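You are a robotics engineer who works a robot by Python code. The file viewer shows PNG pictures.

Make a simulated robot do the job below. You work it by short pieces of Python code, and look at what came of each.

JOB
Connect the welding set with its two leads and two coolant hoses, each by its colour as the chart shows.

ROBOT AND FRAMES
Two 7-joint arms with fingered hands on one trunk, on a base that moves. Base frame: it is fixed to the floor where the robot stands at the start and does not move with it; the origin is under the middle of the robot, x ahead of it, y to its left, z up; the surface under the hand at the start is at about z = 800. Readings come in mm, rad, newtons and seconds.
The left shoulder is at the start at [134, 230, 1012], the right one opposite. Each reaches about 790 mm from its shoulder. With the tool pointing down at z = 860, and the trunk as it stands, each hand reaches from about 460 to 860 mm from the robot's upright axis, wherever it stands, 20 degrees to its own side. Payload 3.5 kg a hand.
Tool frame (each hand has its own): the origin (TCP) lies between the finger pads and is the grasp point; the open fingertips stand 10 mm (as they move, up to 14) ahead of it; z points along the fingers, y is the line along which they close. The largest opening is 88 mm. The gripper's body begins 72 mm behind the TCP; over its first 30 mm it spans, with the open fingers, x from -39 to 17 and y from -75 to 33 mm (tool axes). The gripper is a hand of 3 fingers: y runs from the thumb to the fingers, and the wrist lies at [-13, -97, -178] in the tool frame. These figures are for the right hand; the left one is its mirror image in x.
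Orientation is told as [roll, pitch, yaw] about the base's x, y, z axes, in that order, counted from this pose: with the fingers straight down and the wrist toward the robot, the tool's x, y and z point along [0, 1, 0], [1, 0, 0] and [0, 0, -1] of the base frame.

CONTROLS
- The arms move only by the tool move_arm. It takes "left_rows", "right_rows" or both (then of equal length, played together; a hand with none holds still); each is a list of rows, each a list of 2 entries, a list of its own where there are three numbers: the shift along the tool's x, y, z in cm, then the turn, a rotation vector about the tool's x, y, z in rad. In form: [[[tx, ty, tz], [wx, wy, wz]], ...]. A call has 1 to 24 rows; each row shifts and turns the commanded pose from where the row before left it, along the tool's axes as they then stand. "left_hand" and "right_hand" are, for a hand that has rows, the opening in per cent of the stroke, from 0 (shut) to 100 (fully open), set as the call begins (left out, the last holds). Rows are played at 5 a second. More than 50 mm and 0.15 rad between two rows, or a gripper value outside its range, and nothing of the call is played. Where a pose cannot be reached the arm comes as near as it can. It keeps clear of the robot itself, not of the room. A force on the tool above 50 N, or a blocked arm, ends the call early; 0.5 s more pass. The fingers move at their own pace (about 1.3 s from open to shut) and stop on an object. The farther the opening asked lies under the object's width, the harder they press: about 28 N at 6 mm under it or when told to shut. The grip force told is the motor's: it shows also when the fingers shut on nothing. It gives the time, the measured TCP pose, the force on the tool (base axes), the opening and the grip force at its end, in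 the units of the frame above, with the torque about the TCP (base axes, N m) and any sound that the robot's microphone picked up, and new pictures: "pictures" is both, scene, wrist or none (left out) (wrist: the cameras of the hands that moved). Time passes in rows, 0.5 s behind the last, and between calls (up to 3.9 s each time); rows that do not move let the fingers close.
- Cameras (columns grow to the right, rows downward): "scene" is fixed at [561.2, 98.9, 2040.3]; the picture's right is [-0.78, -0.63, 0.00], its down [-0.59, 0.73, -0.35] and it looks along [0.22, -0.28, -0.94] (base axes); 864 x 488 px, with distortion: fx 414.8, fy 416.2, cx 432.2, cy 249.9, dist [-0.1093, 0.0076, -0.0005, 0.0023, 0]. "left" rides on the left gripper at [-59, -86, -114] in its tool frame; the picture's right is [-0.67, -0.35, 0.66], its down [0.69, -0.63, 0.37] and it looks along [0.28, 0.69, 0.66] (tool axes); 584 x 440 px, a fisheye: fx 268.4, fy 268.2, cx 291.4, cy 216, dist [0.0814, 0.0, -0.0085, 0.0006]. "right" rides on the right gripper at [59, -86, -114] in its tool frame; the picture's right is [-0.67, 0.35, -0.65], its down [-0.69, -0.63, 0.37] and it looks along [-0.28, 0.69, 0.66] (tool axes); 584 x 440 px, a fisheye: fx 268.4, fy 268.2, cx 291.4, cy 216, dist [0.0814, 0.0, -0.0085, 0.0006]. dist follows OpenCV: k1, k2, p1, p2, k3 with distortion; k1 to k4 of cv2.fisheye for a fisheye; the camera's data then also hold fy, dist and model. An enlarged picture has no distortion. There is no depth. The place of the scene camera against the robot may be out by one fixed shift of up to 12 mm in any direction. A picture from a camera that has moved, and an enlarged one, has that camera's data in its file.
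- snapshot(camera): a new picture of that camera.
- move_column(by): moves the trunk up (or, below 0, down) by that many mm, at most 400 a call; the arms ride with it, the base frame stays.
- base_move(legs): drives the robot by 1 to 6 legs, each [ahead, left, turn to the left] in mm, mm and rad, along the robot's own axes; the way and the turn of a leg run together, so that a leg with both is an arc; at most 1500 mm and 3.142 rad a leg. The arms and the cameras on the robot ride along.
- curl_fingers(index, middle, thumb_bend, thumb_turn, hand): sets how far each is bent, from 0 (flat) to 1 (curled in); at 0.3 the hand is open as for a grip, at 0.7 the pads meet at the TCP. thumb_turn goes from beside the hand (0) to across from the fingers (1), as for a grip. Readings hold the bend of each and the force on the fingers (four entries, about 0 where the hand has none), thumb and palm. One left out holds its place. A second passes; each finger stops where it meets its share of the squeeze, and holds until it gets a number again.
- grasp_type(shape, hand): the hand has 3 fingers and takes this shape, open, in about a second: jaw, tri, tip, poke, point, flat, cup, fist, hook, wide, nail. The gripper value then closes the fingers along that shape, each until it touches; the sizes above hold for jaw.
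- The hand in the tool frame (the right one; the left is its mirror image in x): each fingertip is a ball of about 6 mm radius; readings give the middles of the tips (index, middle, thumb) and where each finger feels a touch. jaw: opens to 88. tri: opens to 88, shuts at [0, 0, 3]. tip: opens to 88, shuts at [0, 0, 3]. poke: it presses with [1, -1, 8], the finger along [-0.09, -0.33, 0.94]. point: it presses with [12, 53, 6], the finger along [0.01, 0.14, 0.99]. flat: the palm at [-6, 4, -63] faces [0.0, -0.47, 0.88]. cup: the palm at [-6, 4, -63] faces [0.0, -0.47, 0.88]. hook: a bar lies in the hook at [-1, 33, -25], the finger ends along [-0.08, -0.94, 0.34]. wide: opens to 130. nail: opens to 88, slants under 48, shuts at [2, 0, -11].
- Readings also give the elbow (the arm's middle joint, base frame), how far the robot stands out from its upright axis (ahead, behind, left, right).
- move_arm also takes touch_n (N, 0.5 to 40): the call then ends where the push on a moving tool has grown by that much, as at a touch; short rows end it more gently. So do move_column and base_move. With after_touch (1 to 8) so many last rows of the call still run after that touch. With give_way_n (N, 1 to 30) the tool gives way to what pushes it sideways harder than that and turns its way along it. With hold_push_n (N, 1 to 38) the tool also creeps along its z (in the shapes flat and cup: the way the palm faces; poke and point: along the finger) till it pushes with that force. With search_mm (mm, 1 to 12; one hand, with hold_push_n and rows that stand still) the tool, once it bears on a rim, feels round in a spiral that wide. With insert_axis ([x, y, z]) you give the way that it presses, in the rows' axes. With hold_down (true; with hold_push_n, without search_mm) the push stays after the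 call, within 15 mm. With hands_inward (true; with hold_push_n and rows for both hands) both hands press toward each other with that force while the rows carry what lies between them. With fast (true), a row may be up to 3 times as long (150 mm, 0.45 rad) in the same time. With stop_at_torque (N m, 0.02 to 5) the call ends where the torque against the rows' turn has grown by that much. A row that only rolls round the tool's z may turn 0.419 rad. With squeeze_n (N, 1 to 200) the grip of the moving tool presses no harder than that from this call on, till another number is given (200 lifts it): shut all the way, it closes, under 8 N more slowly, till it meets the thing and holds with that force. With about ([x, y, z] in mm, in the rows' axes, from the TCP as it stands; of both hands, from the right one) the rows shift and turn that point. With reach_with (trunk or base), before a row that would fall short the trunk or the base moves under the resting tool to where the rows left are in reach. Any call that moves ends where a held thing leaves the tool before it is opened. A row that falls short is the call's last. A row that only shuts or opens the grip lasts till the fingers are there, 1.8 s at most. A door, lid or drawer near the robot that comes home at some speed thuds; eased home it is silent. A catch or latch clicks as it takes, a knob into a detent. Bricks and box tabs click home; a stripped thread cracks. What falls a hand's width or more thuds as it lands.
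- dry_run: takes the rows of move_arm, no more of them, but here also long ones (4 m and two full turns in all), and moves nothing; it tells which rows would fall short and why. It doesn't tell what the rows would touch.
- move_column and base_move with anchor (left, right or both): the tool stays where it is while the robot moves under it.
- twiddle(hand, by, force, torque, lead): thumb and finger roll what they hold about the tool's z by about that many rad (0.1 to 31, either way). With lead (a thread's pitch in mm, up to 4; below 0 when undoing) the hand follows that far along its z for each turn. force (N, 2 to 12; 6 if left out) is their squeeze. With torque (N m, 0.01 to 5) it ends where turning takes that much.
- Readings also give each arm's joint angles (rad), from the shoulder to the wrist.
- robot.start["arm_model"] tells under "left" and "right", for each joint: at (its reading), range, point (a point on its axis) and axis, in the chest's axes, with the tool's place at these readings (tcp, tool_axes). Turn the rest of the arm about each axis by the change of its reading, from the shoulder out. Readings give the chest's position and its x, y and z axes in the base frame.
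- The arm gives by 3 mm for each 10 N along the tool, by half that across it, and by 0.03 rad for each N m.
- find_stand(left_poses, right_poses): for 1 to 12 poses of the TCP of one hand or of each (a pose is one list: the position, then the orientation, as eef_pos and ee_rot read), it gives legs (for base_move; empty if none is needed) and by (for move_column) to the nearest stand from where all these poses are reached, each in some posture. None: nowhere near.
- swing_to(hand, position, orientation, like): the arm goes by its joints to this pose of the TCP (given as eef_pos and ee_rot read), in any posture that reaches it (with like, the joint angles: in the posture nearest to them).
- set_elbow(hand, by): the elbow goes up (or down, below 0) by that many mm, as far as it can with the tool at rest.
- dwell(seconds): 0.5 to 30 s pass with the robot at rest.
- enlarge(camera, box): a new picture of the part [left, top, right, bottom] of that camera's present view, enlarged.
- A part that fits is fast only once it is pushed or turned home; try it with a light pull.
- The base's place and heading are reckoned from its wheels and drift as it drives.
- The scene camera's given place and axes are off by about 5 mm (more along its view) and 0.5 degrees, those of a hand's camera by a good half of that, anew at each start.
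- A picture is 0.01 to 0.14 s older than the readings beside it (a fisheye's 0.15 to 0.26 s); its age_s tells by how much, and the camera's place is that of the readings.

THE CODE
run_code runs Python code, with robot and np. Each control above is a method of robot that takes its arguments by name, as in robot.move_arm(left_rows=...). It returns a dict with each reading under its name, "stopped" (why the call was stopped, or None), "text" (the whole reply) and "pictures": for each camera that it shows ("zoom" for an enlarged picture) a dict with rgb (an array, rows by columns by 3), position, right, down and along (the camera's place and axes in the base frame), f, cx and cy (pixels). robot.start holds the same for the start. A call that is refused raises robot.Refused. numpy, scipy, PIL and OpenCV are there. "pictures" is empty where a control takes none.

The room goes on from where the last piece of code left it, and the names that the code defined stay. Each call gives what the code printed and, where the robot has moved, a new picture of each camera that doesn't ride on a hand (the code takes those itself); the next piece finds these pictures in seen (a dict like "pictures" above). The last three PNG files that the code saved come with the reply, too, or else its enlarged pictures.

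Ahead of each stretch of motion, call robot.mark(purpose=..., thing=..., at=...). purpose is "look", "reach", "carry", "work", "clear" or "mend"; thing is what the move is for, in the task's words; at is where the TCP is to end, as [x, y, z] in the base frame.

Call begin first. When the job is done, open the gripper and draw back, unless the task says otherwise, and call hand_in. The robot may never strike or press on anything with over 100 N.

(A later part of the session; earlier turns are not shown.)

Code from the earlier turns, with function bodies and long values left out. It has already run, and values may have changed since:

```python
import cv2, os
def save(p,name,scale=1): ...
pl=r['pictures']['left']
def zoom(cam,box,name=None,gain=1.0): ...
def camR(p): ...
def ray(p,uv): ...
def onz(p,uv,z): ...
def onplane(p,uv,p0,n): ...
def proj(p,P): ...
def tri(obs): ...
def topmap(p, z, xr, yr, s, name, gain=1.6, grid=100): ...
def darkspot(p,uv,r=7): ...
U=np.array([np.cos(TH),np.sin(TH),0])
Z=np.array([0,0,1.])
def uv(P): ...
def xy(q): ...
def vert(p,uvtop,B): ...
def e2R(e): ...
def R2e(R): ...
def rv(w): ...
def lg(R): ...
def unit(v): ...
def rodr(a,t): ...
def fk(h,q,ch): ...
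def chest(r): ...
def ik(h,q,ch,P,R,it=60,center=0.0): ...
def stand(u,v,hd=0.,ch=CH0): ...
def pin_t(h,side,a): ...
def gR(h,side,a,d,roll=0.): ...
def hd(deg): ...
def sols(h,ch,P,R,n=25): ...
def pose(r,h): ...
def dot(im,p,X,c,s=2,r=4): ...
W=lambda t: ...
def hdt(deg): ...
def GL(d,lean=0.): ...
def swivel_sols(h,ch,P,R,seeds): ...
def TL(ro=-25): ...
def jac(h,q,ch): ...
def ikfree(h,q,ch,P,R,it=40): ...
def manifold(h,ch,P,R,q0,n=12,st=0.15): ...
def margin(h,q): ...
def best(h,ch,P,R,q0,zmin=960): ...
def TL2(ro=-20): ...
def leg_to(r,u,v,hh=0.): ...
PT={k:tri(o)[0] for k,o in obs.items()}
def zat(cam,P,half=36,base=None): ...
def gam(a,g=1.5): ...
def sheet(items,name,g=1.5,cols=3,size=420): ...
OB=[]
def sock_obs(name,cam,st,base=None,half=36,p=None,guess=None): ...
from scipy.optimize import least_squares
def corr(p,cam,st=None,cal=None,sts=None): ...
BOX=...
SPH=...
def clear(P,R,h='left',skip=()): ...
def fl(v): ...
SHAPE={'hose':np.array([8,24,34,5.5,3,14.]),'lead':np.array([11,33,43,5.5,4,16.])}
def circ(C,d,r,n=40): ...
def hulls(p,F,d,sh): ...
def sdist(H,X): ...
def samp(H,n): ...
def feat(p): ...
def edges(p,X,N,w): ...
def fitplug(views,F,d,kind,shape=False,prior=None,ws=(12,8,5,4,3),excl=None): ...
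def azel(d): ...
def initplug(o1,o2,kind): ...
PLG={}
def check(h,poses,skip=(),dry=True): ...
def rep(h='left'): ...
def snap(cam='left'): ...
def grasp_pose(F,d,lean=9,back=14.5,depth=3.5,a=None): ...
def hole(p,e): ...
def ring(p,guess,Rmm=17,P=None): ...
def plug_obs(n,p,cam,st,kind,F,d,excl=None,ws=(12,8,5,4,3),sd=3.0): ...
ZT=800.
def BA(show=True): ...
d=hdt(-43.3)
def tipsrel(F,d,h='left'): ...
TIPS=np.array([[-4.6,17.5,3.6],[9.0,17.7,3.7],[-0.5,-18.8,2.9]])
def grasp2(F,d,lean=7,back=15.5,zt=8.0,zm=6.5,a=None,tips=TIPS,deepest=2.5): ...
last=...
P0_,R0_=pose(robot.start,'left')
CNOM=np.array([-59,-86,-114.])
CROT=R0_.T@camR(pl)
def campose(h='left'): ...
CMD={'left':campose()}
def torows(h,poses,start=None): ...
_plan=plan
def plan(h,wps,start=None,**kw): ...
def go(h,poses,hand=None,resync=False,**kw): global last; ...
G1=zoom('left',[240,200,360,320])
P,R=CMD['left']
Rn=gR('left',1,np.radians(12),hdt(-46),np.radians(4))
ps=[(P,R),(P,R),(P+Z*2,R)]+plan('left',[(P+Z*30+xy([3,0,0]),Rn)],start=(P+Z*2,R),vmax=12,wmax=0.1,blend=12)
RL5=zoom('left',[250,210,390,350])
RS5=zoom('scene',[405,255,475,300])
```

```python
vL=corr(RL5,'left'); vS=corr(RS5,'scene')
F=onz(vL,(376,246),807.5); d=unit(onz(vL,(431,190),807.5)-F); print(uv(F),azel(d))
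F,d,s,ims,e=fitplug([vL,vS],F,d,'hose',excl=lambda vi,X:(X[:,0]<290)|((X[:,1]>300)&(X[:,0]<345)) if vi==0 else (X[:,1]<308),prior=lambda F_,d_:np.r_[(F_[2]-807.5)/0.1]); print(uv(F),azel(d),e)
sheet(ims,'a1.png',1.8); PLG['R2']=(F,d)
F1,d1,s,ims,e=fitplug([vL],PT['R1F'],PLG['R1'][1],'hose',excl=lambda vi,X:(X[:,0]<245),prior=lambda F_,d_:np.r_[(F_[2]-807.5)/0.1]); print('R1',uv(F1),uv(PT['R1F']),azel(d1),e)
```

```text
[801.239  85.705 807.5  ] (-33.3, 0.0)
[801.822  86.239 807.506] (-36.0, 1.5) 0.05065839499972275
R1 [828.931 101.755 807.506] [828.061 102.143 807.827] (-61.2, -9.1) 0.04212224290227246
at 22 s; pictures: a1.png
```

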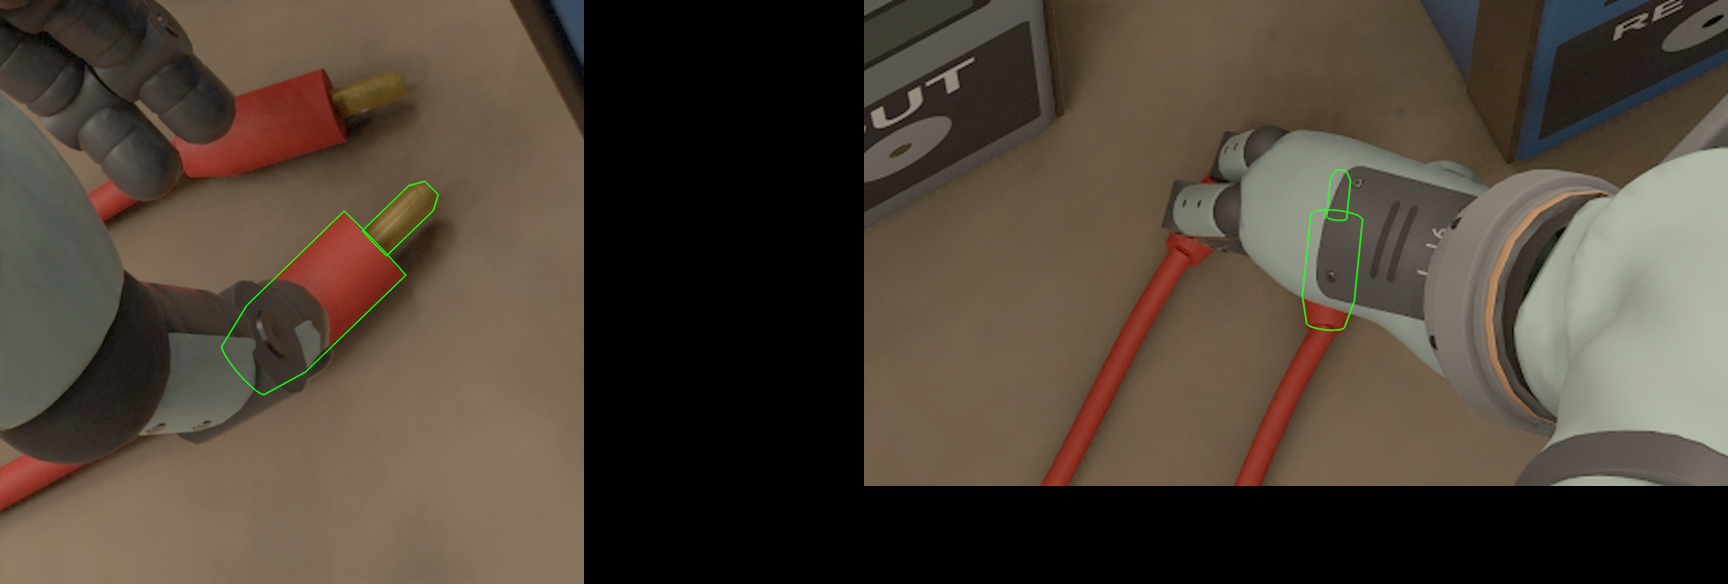

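```python
def grasp3(F,d,a,lean,beta=4,back=15.5,zt=8.4,zm=7.4,tips=TIPS,deepest=0.0):
    up=unit(Z-d*(d@Z)); dh=rodr(up,-np.radians(beta))@d
    R=gR('left',1,np.radians(a),dh,np.radians(lean)); pt=R.T@dh; n=R@np.array([pt[2],0,-pt[0]])
    for depth in np.arange(deepest,12,0.1):
        P=F-d*back-n*depth; T_=P+tips@R.T
        if T_[2,2]>=ZT+zt and T_[1,2]>=ZT+zm and T_[0,2]>=ZT+zm: break
    D=T_-F; print('depth',round(depth,1),'tip z',(T_[:,2]-ZT).round(1),'rel',np.c_[D@d,D@np.cross(up,d),D@up].round(1).tolist())
    return P,R
d=hdt(-36); Pg,Rg=grasp3(F,d,12,2.5)
off=xy([1.6,1.4,-0.5]); CMD['left']=(CMD['left'][0]+off,CMD['left'][1])
ps=plan('left',[(Pg+Z*16,Rg),(Pg,Rg)],vmax=8,blend=8); c,t=check('left',ps,skip=('table',))
robot.mark(purpose='reach',thing='red coolant hose plug',at=fl(Pg))
go('left',ps,hand=27,touch_n=2.5); print(tipsrel(F,d))
g=zoom('left',[240,200,360,320]); v=corr(g,'left')
F2,d2,s,ims,e=fitplug([v],F,d,'hose',excl=lambda vi,X:(X[:,0]<200)|((X[:,1]>365)&(X[:,0]<400)),prior=lambda F_,d_:np.r_[(F_[2]-807.5)/0.05,d_[2]/0.02]); print(uv(F2),azel(d2),e,tipsrel(F2,d2)); sheet(ims,'a1.png',1.8)
```

```text
depth 4.7 tip z [10.4  7.5  8.7] rel [[-9.1, 17.0, 2.9], [-22.3, 18.2, -0.0], [-15.7, -18.9, 1.1]]
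6 rows; least clearance (6.0, 'cooler', 11, 3) | every row is in reach
t 24.1 stopped: None | tcp [787.6  95.9 812.7] F [-0.9 -0.  -0.2] gap 23.6 grip 0.1
   tips [[-5.0, 18.5, 2.7], [8.1, 18.2, 3.3], [0.2, -18.3, 2.9]] ff [0.0, 0.1, 0.0, 0.0, 0.1, 0.1] q [2.388, 0.888, -2.227, 1.723, -2.224, 1.276, -1.159] elbow [ 515.  224. 1138.]
    left joints allow a turn about the tool's z of : [4.363, -4.538]
   miss cam [-1.8  0.1 -0.4] read [-1.5  0.7  0.5] [-0.25  0.03 -0.08]
[[-10.4  17.6   4.4]
 [-23.1  18.3   1. ]
 [-18.  -18.7   1.6]]
[798.963  84.752 808.857] (-35.4, -0.2) 0.036092786464416854 [[ -8.8  20.5   3. ]
 [-21.4  21.4  -0.4]
 [-16.8 -15.7   0.2]]
at 24 s; pictures: scene, a1.png
```

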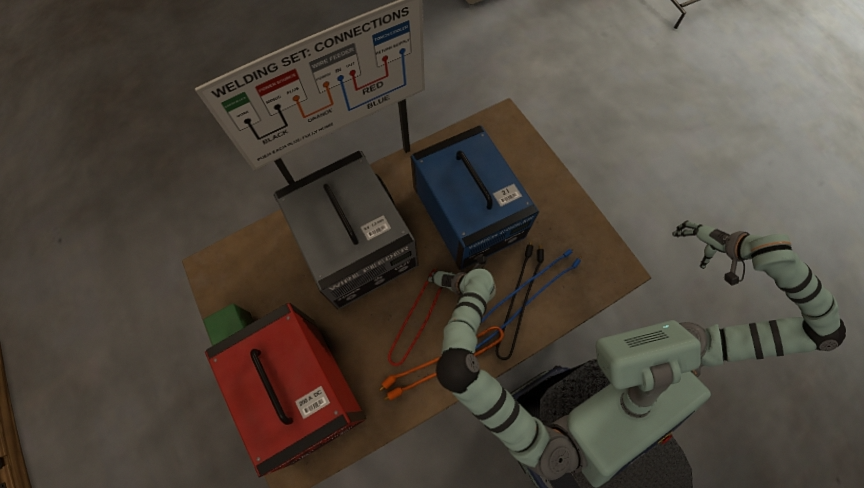

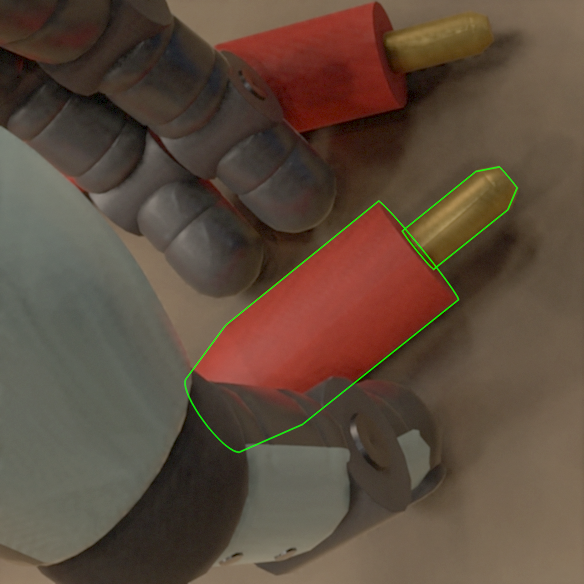

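```python
P,R=CMD['left']
go('left',[(P-Z*0.6,R)]*4,hand=9)
print(last['left_bend'])
G1=zoom('left',[240,200,360,320]); sheet([G1],'a1.png',1.8)
```

```text
t 26.0 stopped: None | tcp [787.7  95.6 812.5] F [-1.5 -0.4  0.8] gap 8.6 grip 7.1
   tips [[-5.0, 11.1, 3.9], [9.4, 11.5, 2.7], [1.8, -9.6, 1.8]] ff [6.8, 2.5, 0.0, 0.0, 8.7, 0.0] q [2.386, 0.888, -2.227, 1.721, -2.224, 1.276, -1.157] elbow [ 517.  225. 1143.]
    left_mean force : [-0.11, -0.63, -0.03]
    left_touch : [[-5.2, 6.9, 3.7], [8.3, 9.5, 2.6], [1.1, -6.1, 2.8]]
    right_mean force : [0.04, 0.04, 0.03]
    left joints allow a turn about the tool's z of : [4.363, -4.538]
   miss cam [-1.8 -0.2  0. ] read [-1.4  0.4  0.9] [-0.25  0.03 -0.08]
[0.65, 0.66, 0.66, 1.0]
at 26 s; pictures: scene, a1.png
```

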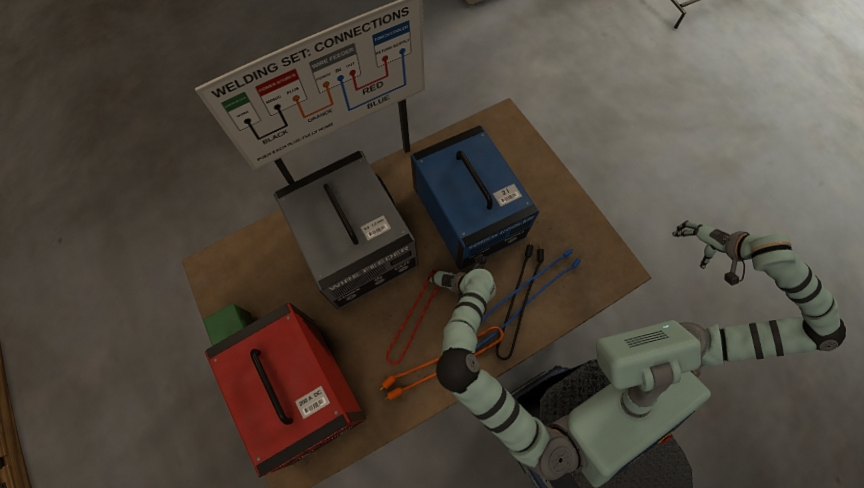

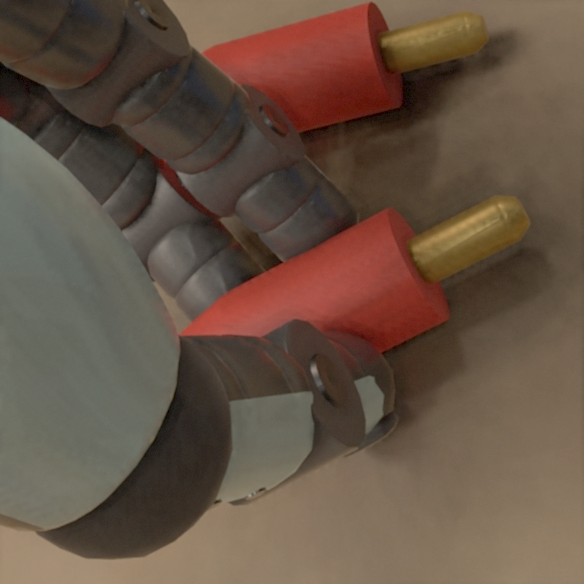

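```python
def toolview(p,h='left'):
    # the picture's camera, expressed in the tool frame (free of pose noise)
    q=dict(p); q['position']=CNOM.copy(); q['right'],q['down'],q['along']=CROT.T; return corr(q,h)
Us,_,Vs=np.linalg.svd(CROT); CROT=Us@Vs
def inhand(p,kind,Ft,dt,excl=None,y0=None,ws=(14,10,6,4,3)):
    v=toolview(p)
    pri=(lambda F_,d_:np.repeat([((F_-d_*15)[1]-y0)/1.0],20)) if y0 is not None else None
    F_,d_,s,ims,e=fitplug([v],Ft,dt,kind,excl=excl,prior=pri,ws=ws)
    T_=np.array(last['left_fingertips'])-F_; n=unit(np.cross(d_,[0,1,0])); n*=np.sign(n[2]); l=np.cross(n,d_); l*=np.sign(l[1])
    print('F',F_.round(1),'d',d_.round(3),'tilt %.1f yaw %.1f'%(np.degrees(np.arctan2(d_[2],-d_[0])),np.degrees(np.arcsin(d_[1]))),'err',round(e,2),'tips(along,y,deep)',np.c_[T_@d_,T_@l,T_@n].round(1).tolist())
    return F_,d_,ims[0]
v=toolview(G1); Ft=onplane(v,(420,264),[0,-1,0],[0,1,0]); dt=unit(onplane(v,(522,217),[0,-2.5,0],[0,1,0])-Ft)
ex=lambda vi,X:(X[:,0]<200)|((X[:,1]>325)&(X[:,0]<385))
Ft,dt,im=inhand(G1,'hose',Ft,dt,excl=ex); sheet([im],'a1.png',1.8)
```

```text
F [-14.1  -3.6   4.9] d [-0.966 -0.172  0.191] tilt 11.2 yaw -9.9 err 0.05 tips(along,y,deep) [[-11.5, 12.9, 0.8], [-25.7, 10.8, 2.4], [-14.9, -8.7, 0.1]]
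at 26 s; pictures: a1.png
```

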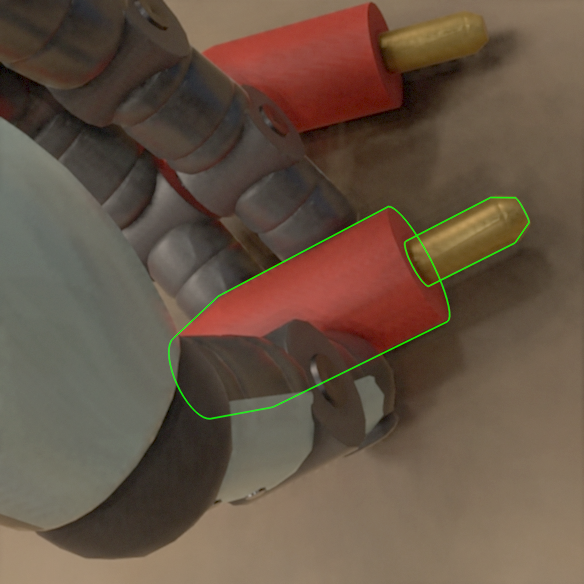

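```python
P,R=CMD['left']
robot.mark(purpose='carry',thing='red coolant hose plug to OUT',at=fl(PT['OUT']-U*15))
go('left',[(P,R),(P,R),(P+Z*2,R),(P+Z*7,R),(P+Z*14-U*2,R),(P+Z*22-U*6,R)],hand=4)
print(last['left_bend'])
G1=zoom('left',[240,200,360,320])
Ft,dt,im=inhand(G1,'hose',Ft,dt,excl=ex); sheet([im],'a1.png',1.8)
```

```text
t 27.8 stopped: None | tcp [781.7  95.4 833.6] F [ 0.1 -0.2 -1.3] gap 7.6 grip 18.8
   tips [[-1.2, 10.5, 3.0], [9.8, 8.5, 1.9], [1.8, -9.6, 1.8]] ff [14.5, 3.5, 0.1, 0.0, 17.0, 0.1] q [2.44, 0.918, -2.227, 1.754, -2.199, 1.302, -1.196] elbow [ 507.  229. 1154.]
    left_touch : [[-1.0, 7.6, 4.1], [7.7, 7.9, 1.7], [2.4, -7.3, 3.7]]
    left joints allow a turn about the tool's z of : [4.363, -4.538]
   miss cam [-2.2  0.1 -0.4] read [-1.5  0.2 -0. ] [-0.25  0.03 -0.08]
[0.65, 0.69, 0.66, 1.0]
F [-11.8   0.8   8.7] d [-0.948  0.088  0.307] tilt 17.9 yaw 5.0 err 0.07 tips(along,y,deep) [[-10.9, 10.7, -2.2], [-21.9, 9.6, 0.2], [-15.9, -9.1, -2.4]]
at 28 s; pictures: scene, a1.png
```

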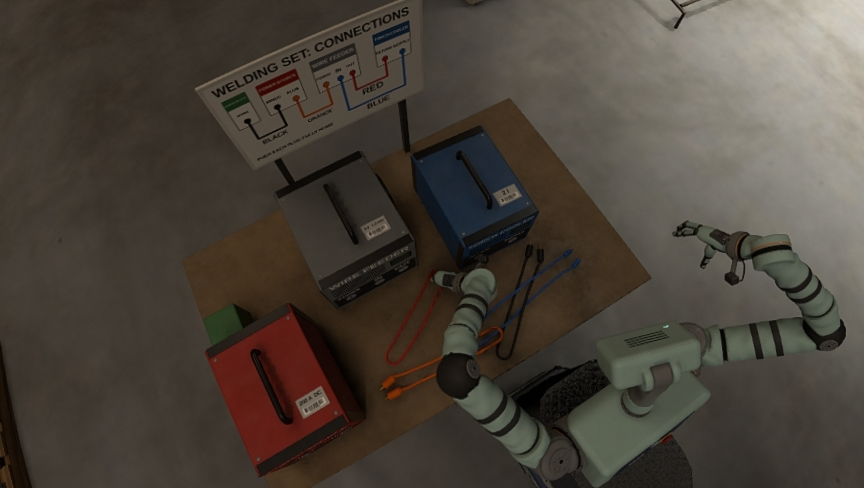

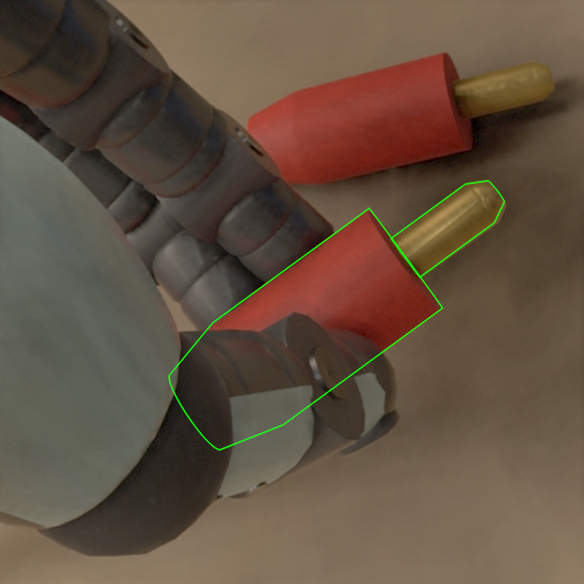

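```python
BOX['feeder']=((865,1170),(136,420),(800,1024)); BOX['cooler']=((779,1080),(-210,42),(800,1002)); BOX['spool']=((905,1100),(115,140),(830,1010))
NRM={'OUT':U,'IN':U,'POWER':U}; w=PT['RETURN']-PT['SUPPLY']; w[2]=0; NRM['RETURN']=NRM['SUPPLY']=unit(np.cross(w,Z)); print(azel(NRM['RETURN']))
def align(a,b):
    c=np.cross(a,b); s=np.linalg.norm(c); return np.eye(3) if s<1e-9 else rv(c/s*np.arctan2(s,a@b))
def ins_R(dt,n,roll):
    yv=unit(np.array([0,1.,0])-dt*dt[1]); A=np.array([dt,yv,np.cross(dt,yv)]).T; l=np.cross(Z,n); B=np.array([n,l,np.cross(n,l)]).T
    return rodr(n,np.radians(roll))@B@A.T
def ins_P(S,n,R,Ft,gap): return S-n*gap-R@Ft     # gap: plug face to panel
Ri=ins_R(dt,U,4); Pi=ins_P(PT['OUT'],U,Ri,Ft,29)
print('home clearance',[clear(ins_P(PT['OUT'],U,Ri,Ft,0),Ri)],'cam',uv(ins_P(PT['OUT'],U,Ri,Ft,0)+Ri@np.array(SPH[-1][0])))
P,R=CMD['left']; Rm=rv(lg(Ri@R.T)*0.6)@R
ps=plan('left',[(xy([775,165,857]),Rm),(Pi-U*18,Ri),(Pi,Ri)],vmax=22,wmax=0.12,blend=35); c,t=check('left',ps)
if c[0]>8 and t.startswith('every'):
    go('left',ps)
    G2=zoom('left',[255,170,395,310]); Ft,dt,im=inhand(G2,'hose',Ft,dt,excl=lambda vi,X:(X[:,0]<120)|((X[:,1]>385)&(X[:,0]<265))); sheet([im],'a1.png',1.8)
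    L6=snap(); save(L6,'a2.png',1.5)
```

```text
(-2.8, 0.0)
home clearance [(-8.7, 'cooler', 10)] cam [865.925  84.116 990.524]
8 rows; least clearance (-3.2, 'cooler', 11, 3) | every row is in reach
at 28 s; pictures: scene
```

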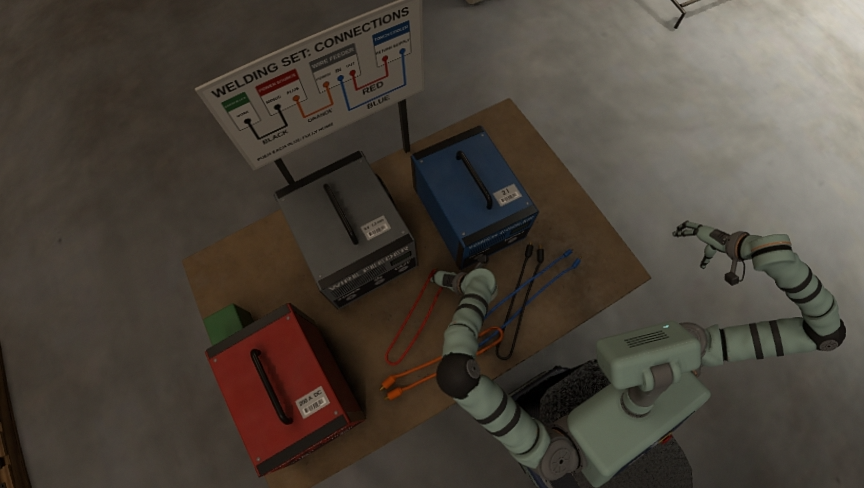

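```python
for ro in (4,0,-4,-8,-12):
    Ri=ins_R(dt,U,ro); Ph_=ins_P(PT['OUT'],U,Ri,Ft,0)
    print(ro,clear(Ph_,Ri,skip=('feeder',)),'cam',uv(Ph_+Ri@np.array(SPH[-1][0])).round(0),'wrist',uv(Ph_+Ri@np.array(SPH[-2][0])).round(0))
Ri=ins_R(dt,U,-5); Pi=ins_P(PT['OUT'],U,Ri,Ft,29)
Rm=rv(lg(Ri@R.T)*0.3)@R
ps=plan('left',[(xy([765,160,857]),Rm),(Pi-U*30,Ri),(Pi,Ri)],vmax=22,wmax=0.12,blend=35); c,t=check('left',ps)
print([clear(*p) for p in ps])
```

```text
4 (-8.7, 'cooler', 10) cam [866.  84. 991.] wrist [ 777.   88. 1020.]
0 (4.6, 'cooler', 10) cam [866.  94. 998.] wrist [ 777.  100. 1026.]
-4 (18.0, 'cooler', 10) cam [ 866.  104. 1004.] wrist [ 777.  112. 1032.]
-8 (21.1, 'spool', 11) cam [ 866.  114. 1010.] wrist [ 777.  124. 1037.]
-12 (21.3, 'spool', 11) cam [ 866.  125. 1014.] wrist [ 777.  137. 1042.]
10 rows; least clearance (15.2, 'cooler', 11, 0) | every row is in reach
[(15.2, 'cooler', 11), (15.7, 'cooler', 11), (16.3, 'cooler', 11), (17.6, 'cooler', 11), (16.2, 'cooler', 11), (22.3, 'cooler', 11), (34.9, 'cooler', 11), (39.0, 'cooler', 10), (28.0, 'feeder', 11), (22.8, 'feeder', 11)]
at 28 s; pictures: scene
```

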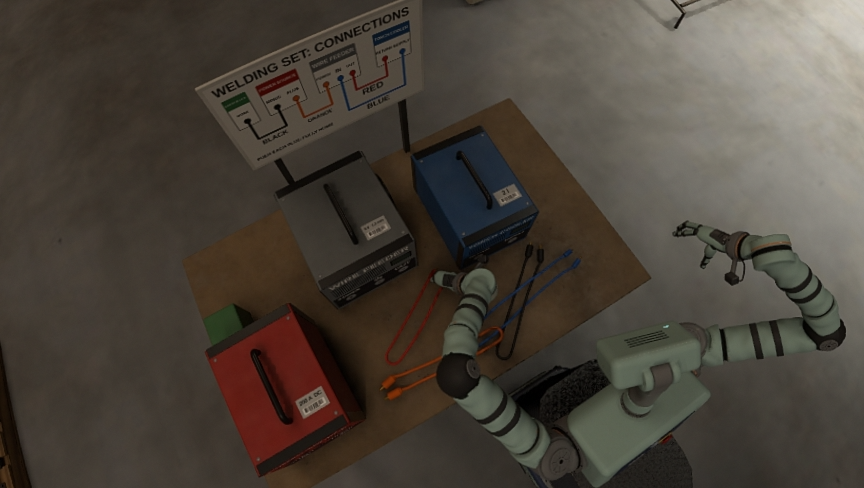

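```python
Ri=ins_R(dt,U,-3); Pi=ins_P(PT['OUT'],U,Ri,Ft,29)
Rm=rv(lg(Ri@R.T)*0.3)@R
ps=plan('left',[(xy([762,160,857]),Rm),(Pi-U*30,Ri),(Pi,Ri)],vmax=22,wmax=0.12,blend=35); c,t=check('left',ps)
if c[0]>8 and t.startswith('every'):
    go('left',ps)
    G1=zoom('left',[240,200,360,320]); Ft,dt,im=inhand(G1,'hose',Ft,dt,excl=ex); sheet([im],'a1.png',1.8)
    L6=snap(); save(L6,'a2.png',1.5)
```

```text
10 rows; least clearance (15.5, 'cooler', 11, 0) | every row is in reach
t 30.2 stopped: None | tcp [822.2 190.7 862.4] F [ 0.5  0.7 -1.3] gap 5.1 grip 6.8
   tips [[-4.8, 8.1, 3.4], [9.3, 10.6, 3.7], [5.2, -9.5, 2.5]] ff [6.3, 3.1, 0.0, 0.0, 8.7, 0.0] q [2.339, 0.956, -2.171, 1.41, -2.079, 1.557, -1.147] elbow [ 511.  246. 1139.]
    left_touch : [[-4.3, 4.4, 5.6], [9.5, 10.3, 4.4], [5.1, -5.8, 4.7]]
    left joints allow a turn about the tool's z of : [1.92, -1.222]
   miss cam [-1.1  2.  -0.7] read [-1.1  0.2  1.3] [0.21 0.27 0.19]
F [-7.4  3.3 13. ] d [-0.917  0.084  0.39 ] tilt 23.1 yaw 4.8 err 0.13 tips(along,y,deep) [[-5.7, 5.3, -7.8], [-18.3, 8.9, -2.0], [-16.7, -11.4, -4.7]]
at 30 s; pictures: scene, a1.png, a2.png
```

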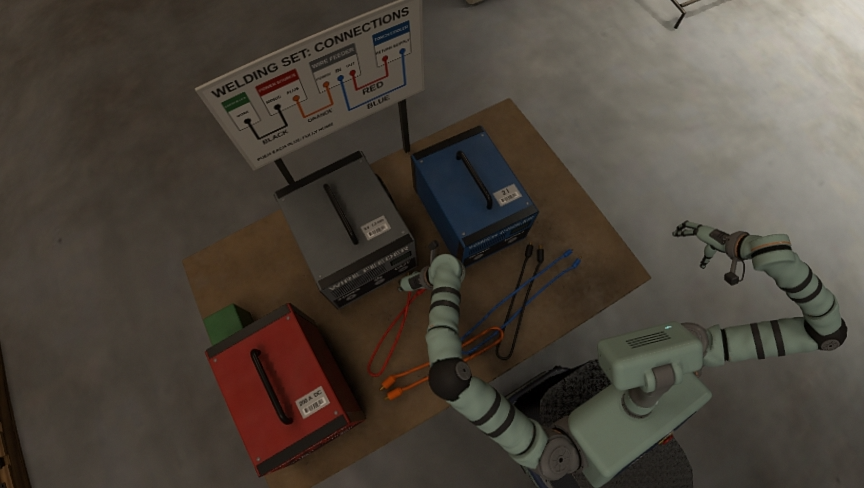

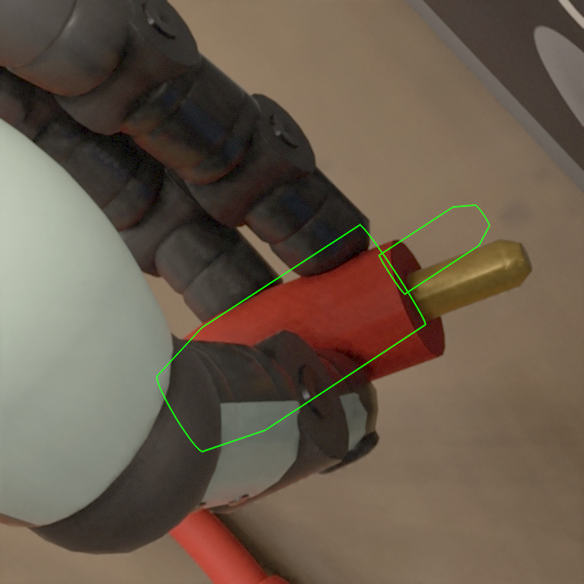

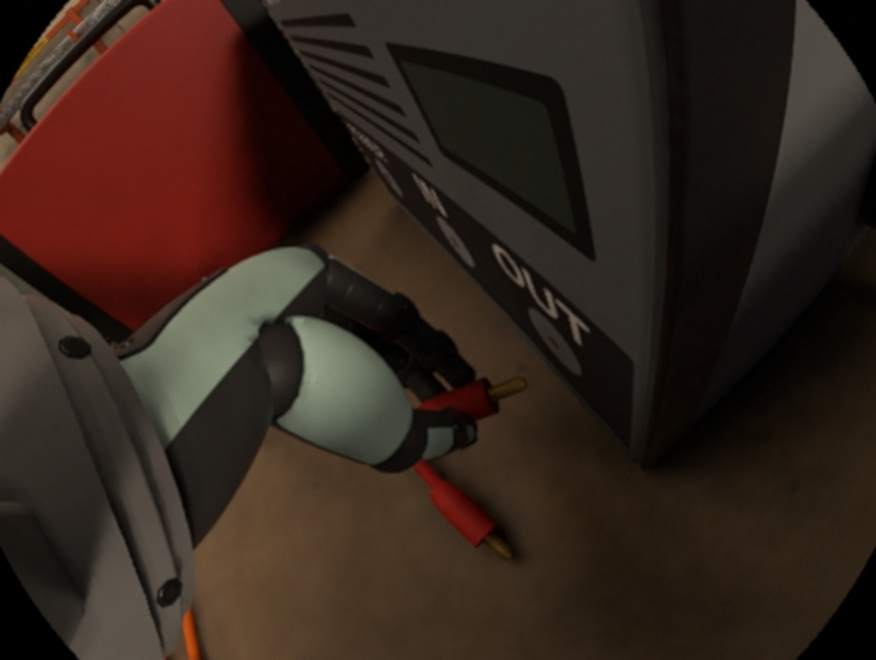

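```python
v=toolview(G1); Ft=onplane(v,(419,297),[0,0,0],[0,1,0]); dt=unit(onplane(v,(525,260),[0,-2,0],[0,1,0])-Ft); print(Ft,dt)
ex2=lambda vi,X:(X[:,0]<200)|((X[:,1]>335)&(X[:,0]<378))|((X[:,1]<285)&(X[:,0]>280)&(X[:,0]<365))
Ft,dt,im=inhand(G1,'hose',Ft,dt,excl=ex2,ws=(8,6,4,3,3)); 
g=zoom('left',[340,190,410,260]); sheet([im,g],'a1.png',1.8)
sv=zoom('scene',[375,255,455,305]); sheet([sv],'a2.png',1.8)
P,R=CMD['left']; print('pin tip',uv(P+R@(Ft+dt*13.8)),'dir',azel(R@dt),'socket',uv(PT['OUT']), proj(corr(g,'left'),PT['OUT']))
```

```text
[-7.897  0.    15.997] [-0.872 -0.141  0.469]
F [-9.1 -1.1 14.5] d [-0.859 -0.078  0.505] tilt 30.4 yaw -4.5 err 0.08 tips(along,y,deep) [[-10.0, 8.5, -7.4], [-22.1, 10.0, 0.0], [-17.6, -9.8, -3.1]]
pin tip [849.537 185.282 847.436] dir (-10.3, -11.9) socket [866.216 189.898 856.485] [[210.544 294.306]]
at 30 s; pictures: a1.png, a2.png
```

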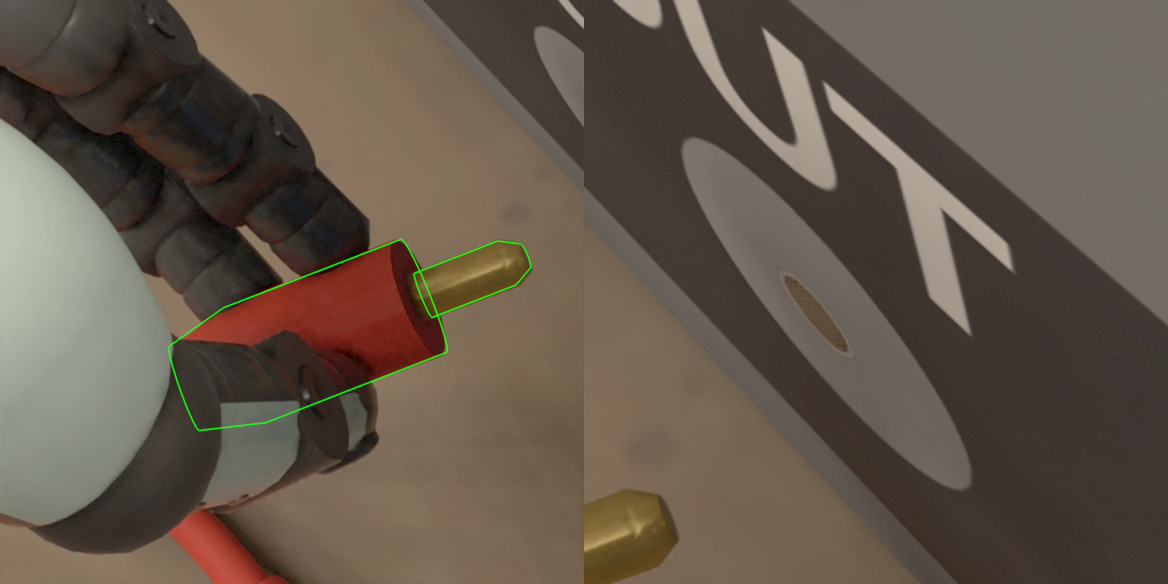

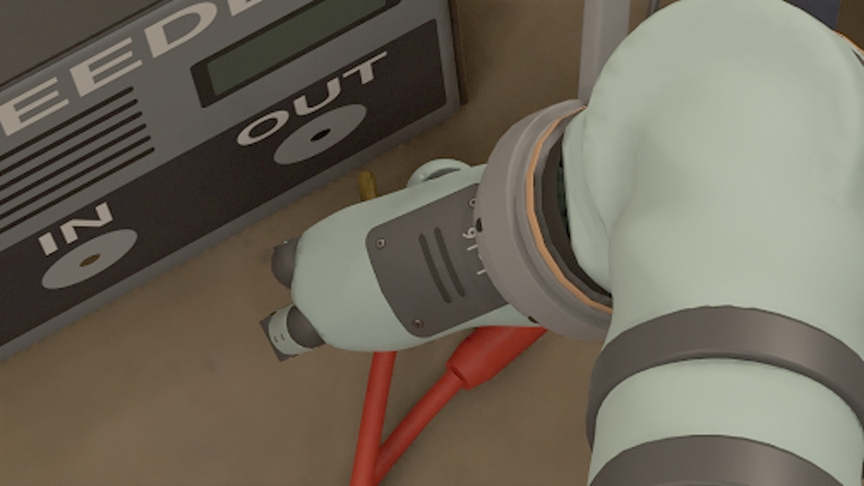

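```python
def fitring(v,S,n,r,freeR=False,ws=(30,12,6,3),excl=None,sdray=None):
    x=np.r_[S,r] if freeR else np.array(S,float); dr=unit(S-v['position'])
    for w in ws:
        rr=x[3] if freeR else r; H=proj(v,circ(x[:3],n,rr,80)); X,N=samp(H,80); k=(X.min(1)>3)&(X[:,0]<v['rgb'].shape[1]-3)&(X[:,1]<v['rgb'].shape[0]-3)
        if excl: k&=~excl(X)
        E,ok=edges(v,X[k],N[k],w); E=E[ok]
        def res(x):
            o=[sdist(proj(v,circ(x[:3],n,x[3] if freeR else r,160)),E)]
            if freeR: o.append(np.repeat((x[:3]-S)@dr*10,30))
            return np.concatenate(o)
        sol=least_squares(res,x,loss='cauchy',f_scale=1.0); x=sol.x
    im=v['rgb'].astype(np.uint8).copy(); cv2.polylines(im,[np.round(proj(v,circ(x[:3],n,x[3] if freeR else r,80))*8).astype(np.int32)],True,(0,255,0),1,cv2.LINE_AA,3)
    return x,im,float(np.median(np.abs(sol.fun)))
for o in OB:
    if o[0] in ('OUT','IN','RETURN') and o[1]=='left':
        v=corr(o[3],o[1],o[2]); S=np.array(v['position'])+ray(v,o[4])[0]*np.linalg.norm(PT[o[0]]-v['position'])
        x,im,e=fitring(v,S,NRM[o[0]],16.5,True,ws=(8,5,3)); print(o[0],round(np.linalg.norm(S-v['position'])),x[3].round(2),round(e,2))
```

```text
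IN 608 16.54 0.0
OUT 591 16.45 0.0
RETURN 535 16.76 0.03
RETURN 429 16.3 0.0
IN 462 16.35 0.04
OUT 429 16.33 0.01
RETURN 360 16.3 0.02
OUT 259 16.3 0.03
RETURN 160 16.11 0.01
at 30 s; pictures: none, as the robot has not moved
```

```python
P,R=CMD['left']; Rm_=pose(last,'left')[1]
vt=toolview(g); S0t=np.array(vt['position'])+ray(vt,(231,313))[0]*np.linalg.norm(PT['OUT']-corr(g,'left')['position'])
St,im,e=fitring(vt,S0t,R.T@U,16.08,ws=(10,5,3)); print('socket by ring',uv(P+R@St),'by range',uv(P+R@S0t),e)
sheet([im],'a1.png',1.8)
vs=corr(sv,'scene'); tipw=P+R@(Ft+dt*12); 
print('scene: predicted tip',proj(vs,tipw),'socket',proj(vs,P+R@St),proj(vs,PT['OUT']))
vw=dict(toolview(G1)); vw['position']=P+R@vw['position']; vw['right'],vw['down'],vw['along']=(R@camR(vw)).T
X,er=tri([(vs,(365,176)),(vw,proj(toolview(G1),Ft+dt*12)[0])]); print('tip by two cameras',uv(X),er,'by size',uv(tipw))
vw2=dict(vt); vw2['position']=P+R@vt['position']; vw2['right'],vw2['down'],vw2['along']=(R@camR(vt)).T
X,er=tri([(vs,(321,134)),(vw2,(231,313))]); print('socket by two cameras',uv(X),er)
```

```text
socket by ring [867.121 186.997 855.61 ] by range [866.598 186.555 856.691] 0.06518428746426767
scene: predicted tip [[362.66  186.508]] socket [[327.216 129.434]] [[320.166 135.421]]
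tip by two cameras [848.175 183.545 852.512] [0.8, 0.8] by size [847.804 185.596 847.808]
socket by two cameras [867.73  189.046 852.287] [0.1, 0.1]
at 30 s; pictures: a1.png
```

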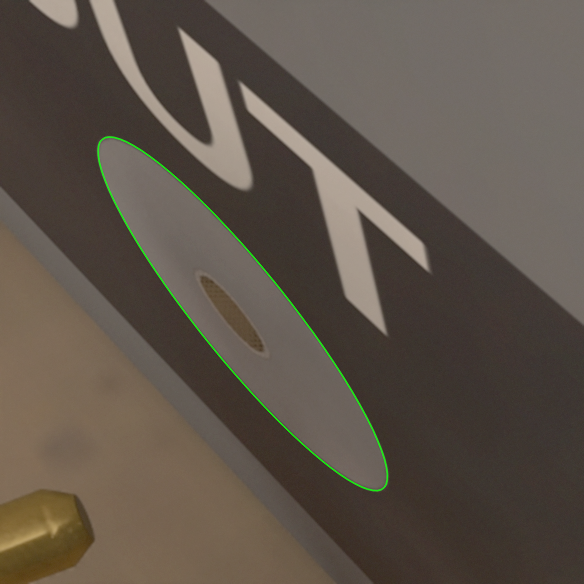

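```python
G1b=zoom('left',[240,200,360,320]); print(Ft,dt)
Ft2,dt2,im=inhand(G1b,'hose',Ft,dt,excl=ex2,ws=(12,8,6,4,3,3))
sv=zoom('scene',[395,265,425,282]); vs=corr(sv,'scene')
im2=sv['rgb'].astype(np.uint8).copy()
for H in hulls(vs,P+R@Ft2,R@dt2,SHAPE['hose']): cv2.polylines(im2,[np.round(H*8).astype(np.int32)],True,(0,255,0),1,cv2.LINE_AA,3)
cv2.polylines(im2,[np.round(proj(vs,circ(P+R@St,U,16,60))*8).astype(np.int32)],True,(0,255,0),1,cv2.LINE_AA,3)
sheet([im,im2],'a1.png',1.8)
```

```text
[-9.067 -1.128 14.463] [-0.859 -0.078  0.505]
F [-9.1 -1.2 14.3] d [-0.86  -0.08   0.504] tilt 30.3 yaw -4.6 err 0.09 tips(along,y,deep) [[-10.0, 8.6, -7.2], [-22.2, 10.1, 0.2], [-17.6, -9.7, -3.0]]
at 30 s; pictures: a1.png
```

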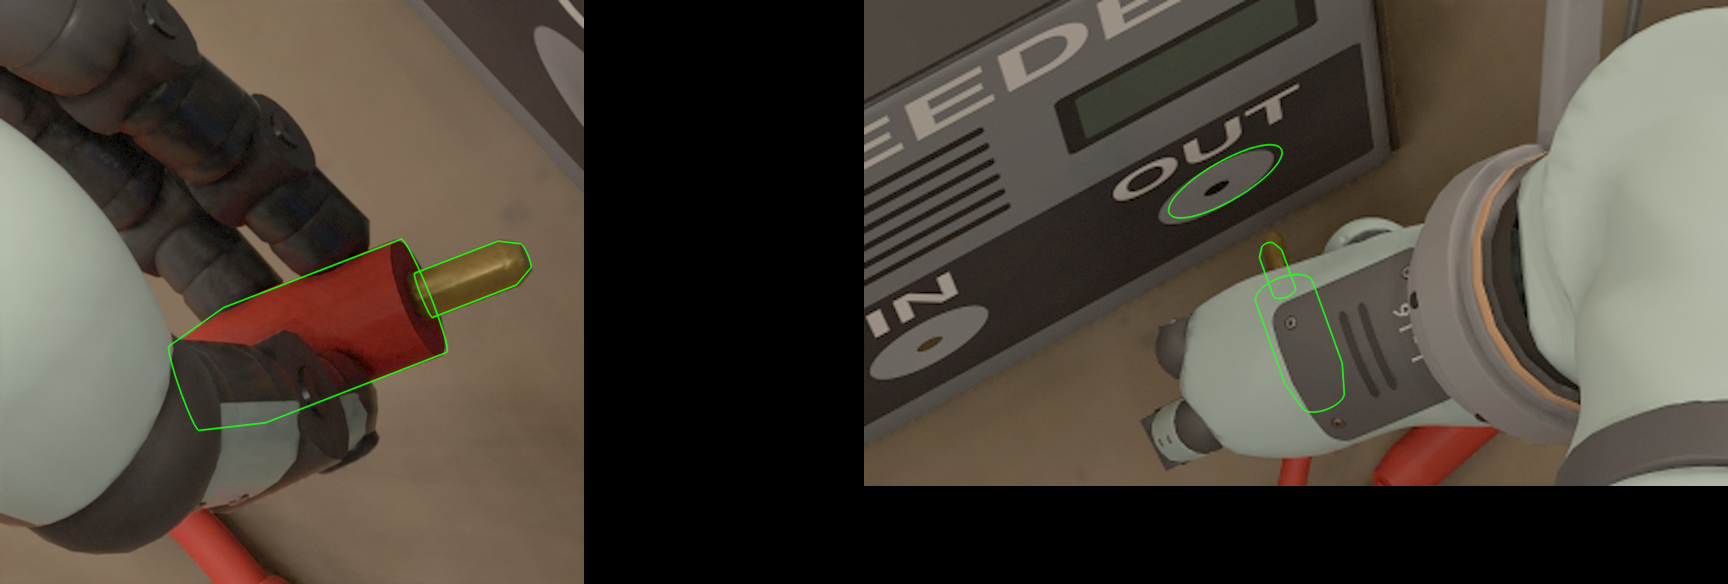

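```python
SHAPE['hose']=np.array([7.52,24,32,5.5,2.95,14.])
def parts(p,F,d,sh):
    Hb,Hp=hulls(p,F,d,sh); q=proj(p,circ(F,d,sh[0],48)); return [Hb,Hp,q]
def fitplug(views,F,d,kind,shape=False,prior=None,ws=(12,8,5,4,3),excl=None):
    sh=SHAPE[kind].copy(); d0=unit(d); a=unit(np.cross(d0,[0.1,0.2,1])); b=np.cross(d0,a)
    x=np.r_[F,0,0,sh if shape else []]
    un=lambda x:(x[:3],unit(d0+a*x[3]+b*x[4]),x[5:] if shape else sh)
    for w in ws:
        data=[]
        for vi,p in enumerate(views):
            F_,d_,s_=un(x); Hb,Hp,Hf=parts(p,F_,d_,s_); sc=np.linalg.norm(np.diff(proj(p,[F_,F_+np.array(p['right'])]),axis=0))
            rear=proj(p,F_-d_*(s_[2]+1))[0]; face=d_@unit(p['position']-F_)
            for j,(H,Ho,n) in enumerate(((Hb,Hp,90),(Hp,Hb,44),(Hf,Hp,40))):
                if j==2 and face<0.08: continue
                X,N=samp(H,n); k=sdist(Ho,X)>2
                if j==1 and face>0.08: k[:]=True
                if j==0: k&=np.linalg.norm(X-rear,axis=1)>4.5*sc
                if j==2: k&=sdist(Hb,X)<-3
                if excl: k&=~excl(vi,X)
                if k.sum()==0: continue
                E,ok=edges(p,X[k],N[k],w*max(1,sc/6)); data.append((vi,j,E[ok],sc))
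        def res(x):
            F_,d_,s_=un(x); Hs=[parts(p,F_,d_,s_) for p in views]
            r=[sdist(Hs[vi][j],E)/sc/0.2 for vi,j,E,sc in data if len(E)]
            if prior: r.append(np.repeat(np.atleast_1d(prior(F_,d_))/5,25))
            return np.concatenate(r)
        sol=least_squares(res,x,loss='cauchy',f_scale=1.0,x_scale=np.r_[1,1,1,.03,.03,[1]*(6 if shape else 0)],max_nfev=25); x=sol.x
    F_,d_,s_=un(x); ims=[]
    for vi,p in enumerate(views):
        im=p['rgb'].astype(np.uint8).copy(); Hs=parts(p,F_,d_,s_)
        for H in (Hs if d_@unit(p['position']-F_)>0 else Hs[:2]): cv2.polylines(im,[np.round(H*8).astype(np.int32)],True,(0,255,0),1,cv2.LINE_AA,3)
        ims.append(im)
    return F_,d_,s_,ims,float(np.median(np.abs(sol.fun[:sum(len(x[2]) for x in data)]))*0.2)
v=toolview(G1b); tc=unit(v['position']-Ft); print('face angle',np.degrees(np.arcsin(dt@tc)))
Ft3,dt3,im=inhand(G1b,'hose',Ft+tc*2,unit(dt+tc*0.1),excl=ex2,ws=(8,6,4,3,3)); print('face angle',np.degrees(np.arcsin(dt3@tc)))
sh_=onplane(vs,(352,188),P+R@St,vs['along'])-(P+R@St); vs2=dict(vs); vs2['position']=vs['position']-sh_
im2=sv['rgb'].astype(np.uint8).copy()
for H in hulls(vs2,P+R@Ft3,R@dt3,SHAPE['hose']): cv2.polylines(im2,[np.round(H*8).astype(np.int32)],True,(0,255,0),1,cv2.LINE_AA,3)
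cv2.polylines(im2,[np.round(proj(vs2,circ(P+R@St,U,16,60))*8).astype(np.int32)],True,(0,255,0),1,cv2.LINE_AA,3)
sheet([im,im2[100:400,200:600].repeat(2,0).repeat(2,1)],'a1.png',1.8)
print('tip',uv(P+R@(Ft3+dt3*12)),azel(R@dt3),'socket',uv(P+R@St))
```

```text
face angle -5.838372429491181
F [-8.7 -0.6 15.2] d [-0.856 -0.075  0.512] tilt 30.9 yaw -4.3 err 0.07 tips(along,y,deep) [[-10.1, 8.0, -8.1], [-22.2, 9.6, -0.6], [-17.8, -10.2, -3.8]]
face angle -6.2832882736197675
tip [847.759 186.087 846.861] (-10.1, -12.4) socket [867.121 186.997 855.61 ]
at 30 s; pictures: a1.png
```

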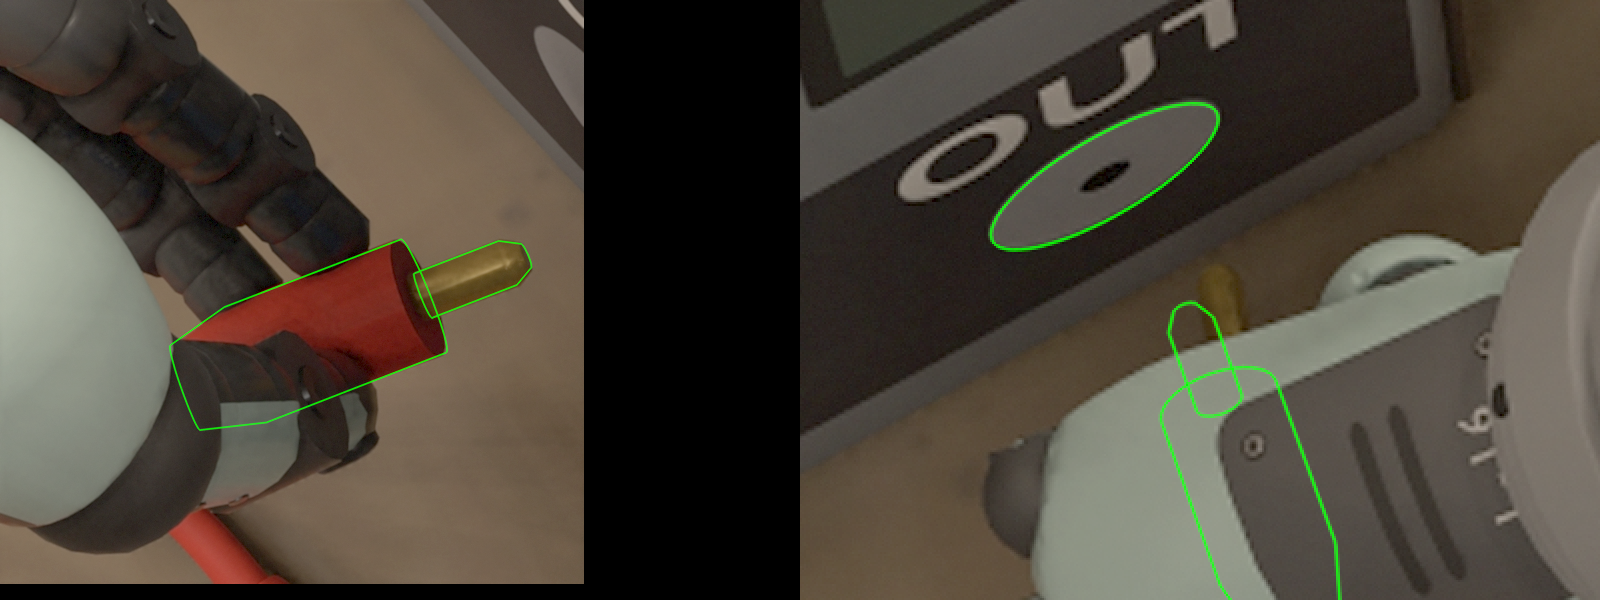

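```python
dperp=unit(dt-tc*(dt@tc))
for ang in (10,18):
    Ft3,dt3,im=inhand(G1b,'hose',Ft+tc*2,unit(dperp+tc*np.tan(np.radians(ang))),excl=ex2,ws=(6,4,3,3)); print('face angle',np.degrees(np.arcsin(dt3@tc)))
im2=sv['rgb'].astype(np.uint8).copy()
for H in hulls(vs2,P+R@Ft3,R@dt3,SHAPE['hose']): cv2.polylines(im2,[np.round(H*8).astype(np.int32)],True,(0,255,0),1,cv2.LINE_AA,3)
sheet([im,im2[100:400,200:600].repeat(2,0).repeat(2,1)],'a1.png',1.8)
print('tip',uv(P+R@(Ft3+dt3*12)),azel(R@dt3),'socket',uv(P+R@St))
```

```text
F [-9.  -1.4 13.9] d [-0.927 -0.215  0.308] tilt 18.4 yaw -12.4 err 0.06 tips(along,y,deep) [[-9.2, 7.7, -8.7], [-22.7, 7.3, -4.0], [-14.9, -11.6, -6.4]]
face angle 8.472106713791337
F [-9.3 -2.5 12. ] d [-0.939 -0.26   0.226] tilt 13.5 yaw -15.1 err 0.07 tips(along,y,deep) [[-8.9, 8.5, -7.3], [-22.8, 7.4, -3.7], [-13.9, -11.1, -5.8]]
face angle 13.861363312821894
tip [846.854 182.479 853.906] (-19.9, 5.3) socket [867.121 186.997 855.61 ]
at 30 s; pictures: a1.png
```

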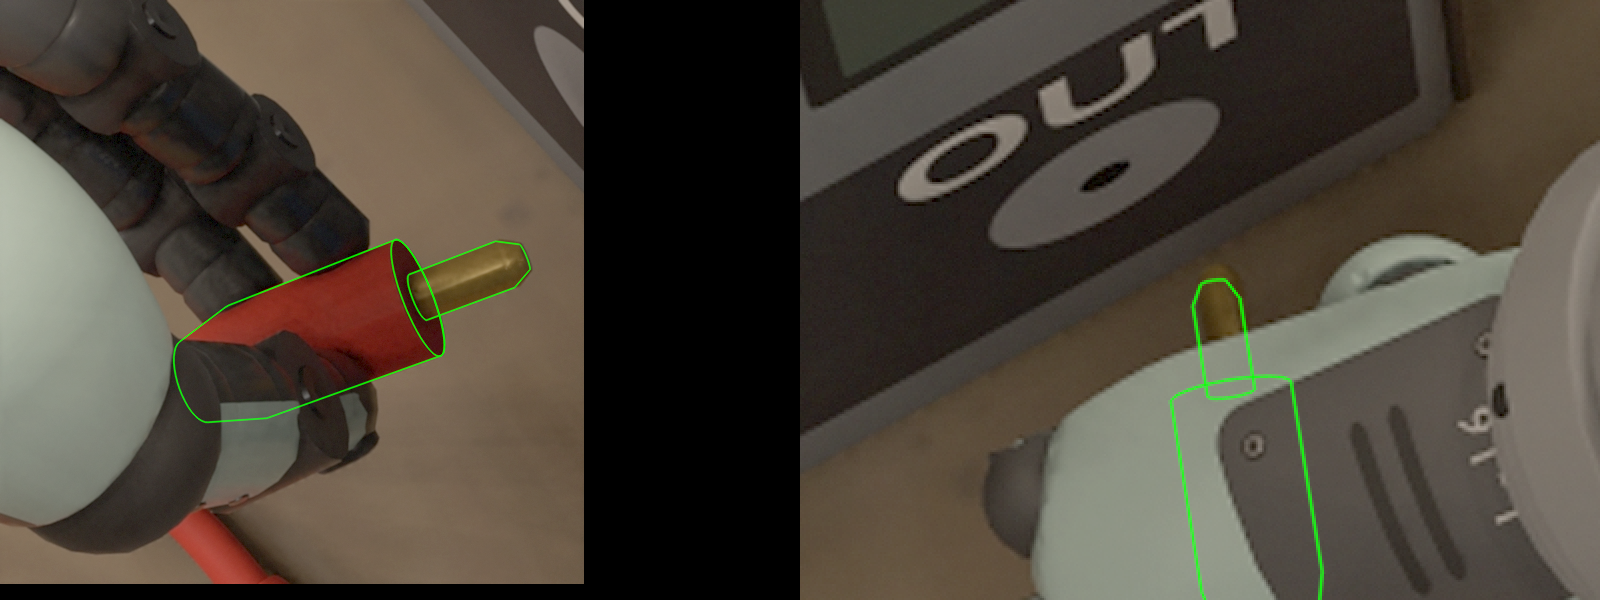

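```python
g2=zoom('left',[255,280,365,390]); v=corr(g2,'left'); sheet([g2],'a1.png',1.8)
v0=corr(L6,'left')
print('R1 tip',uv(onz(v0,(510/1.5,555/1.5),807.5)),'rear',uv(onz(v0,(436/1.5,486/1.5),807.5)))
vt=toolview(G1b)
print('index',[onplane(vt,q,[-5.5,0,0],[1,0,0]).round(0) for q in [(330,238),(270,160),(150,50)]])
print('thumb',[onplane(vt,q,[3,0,0],[1,0,0]).round(0) for q in [(345,410),(300,400),(170,430)]])
zt=zoom('scene',[340,240,600,420]); topmap(corr(zt,'scene'),805,(420,960),(-580,260),1.3,'a2.png')
```

```text
R1 tip [801.668 141.959 807.5  ] rear [787.944 188.528 807.5  ]
index [array([-6.,  9.,  6.]), array([-6., 21.,  1.]), array([ -6.,  34., -16.])]
thumb [array([  3., -12.,   5.]), array([  3., -13.,  -4.]), array([  3., -22., -29.])]
at 30 s; pictures: a1.png, a2.png
```

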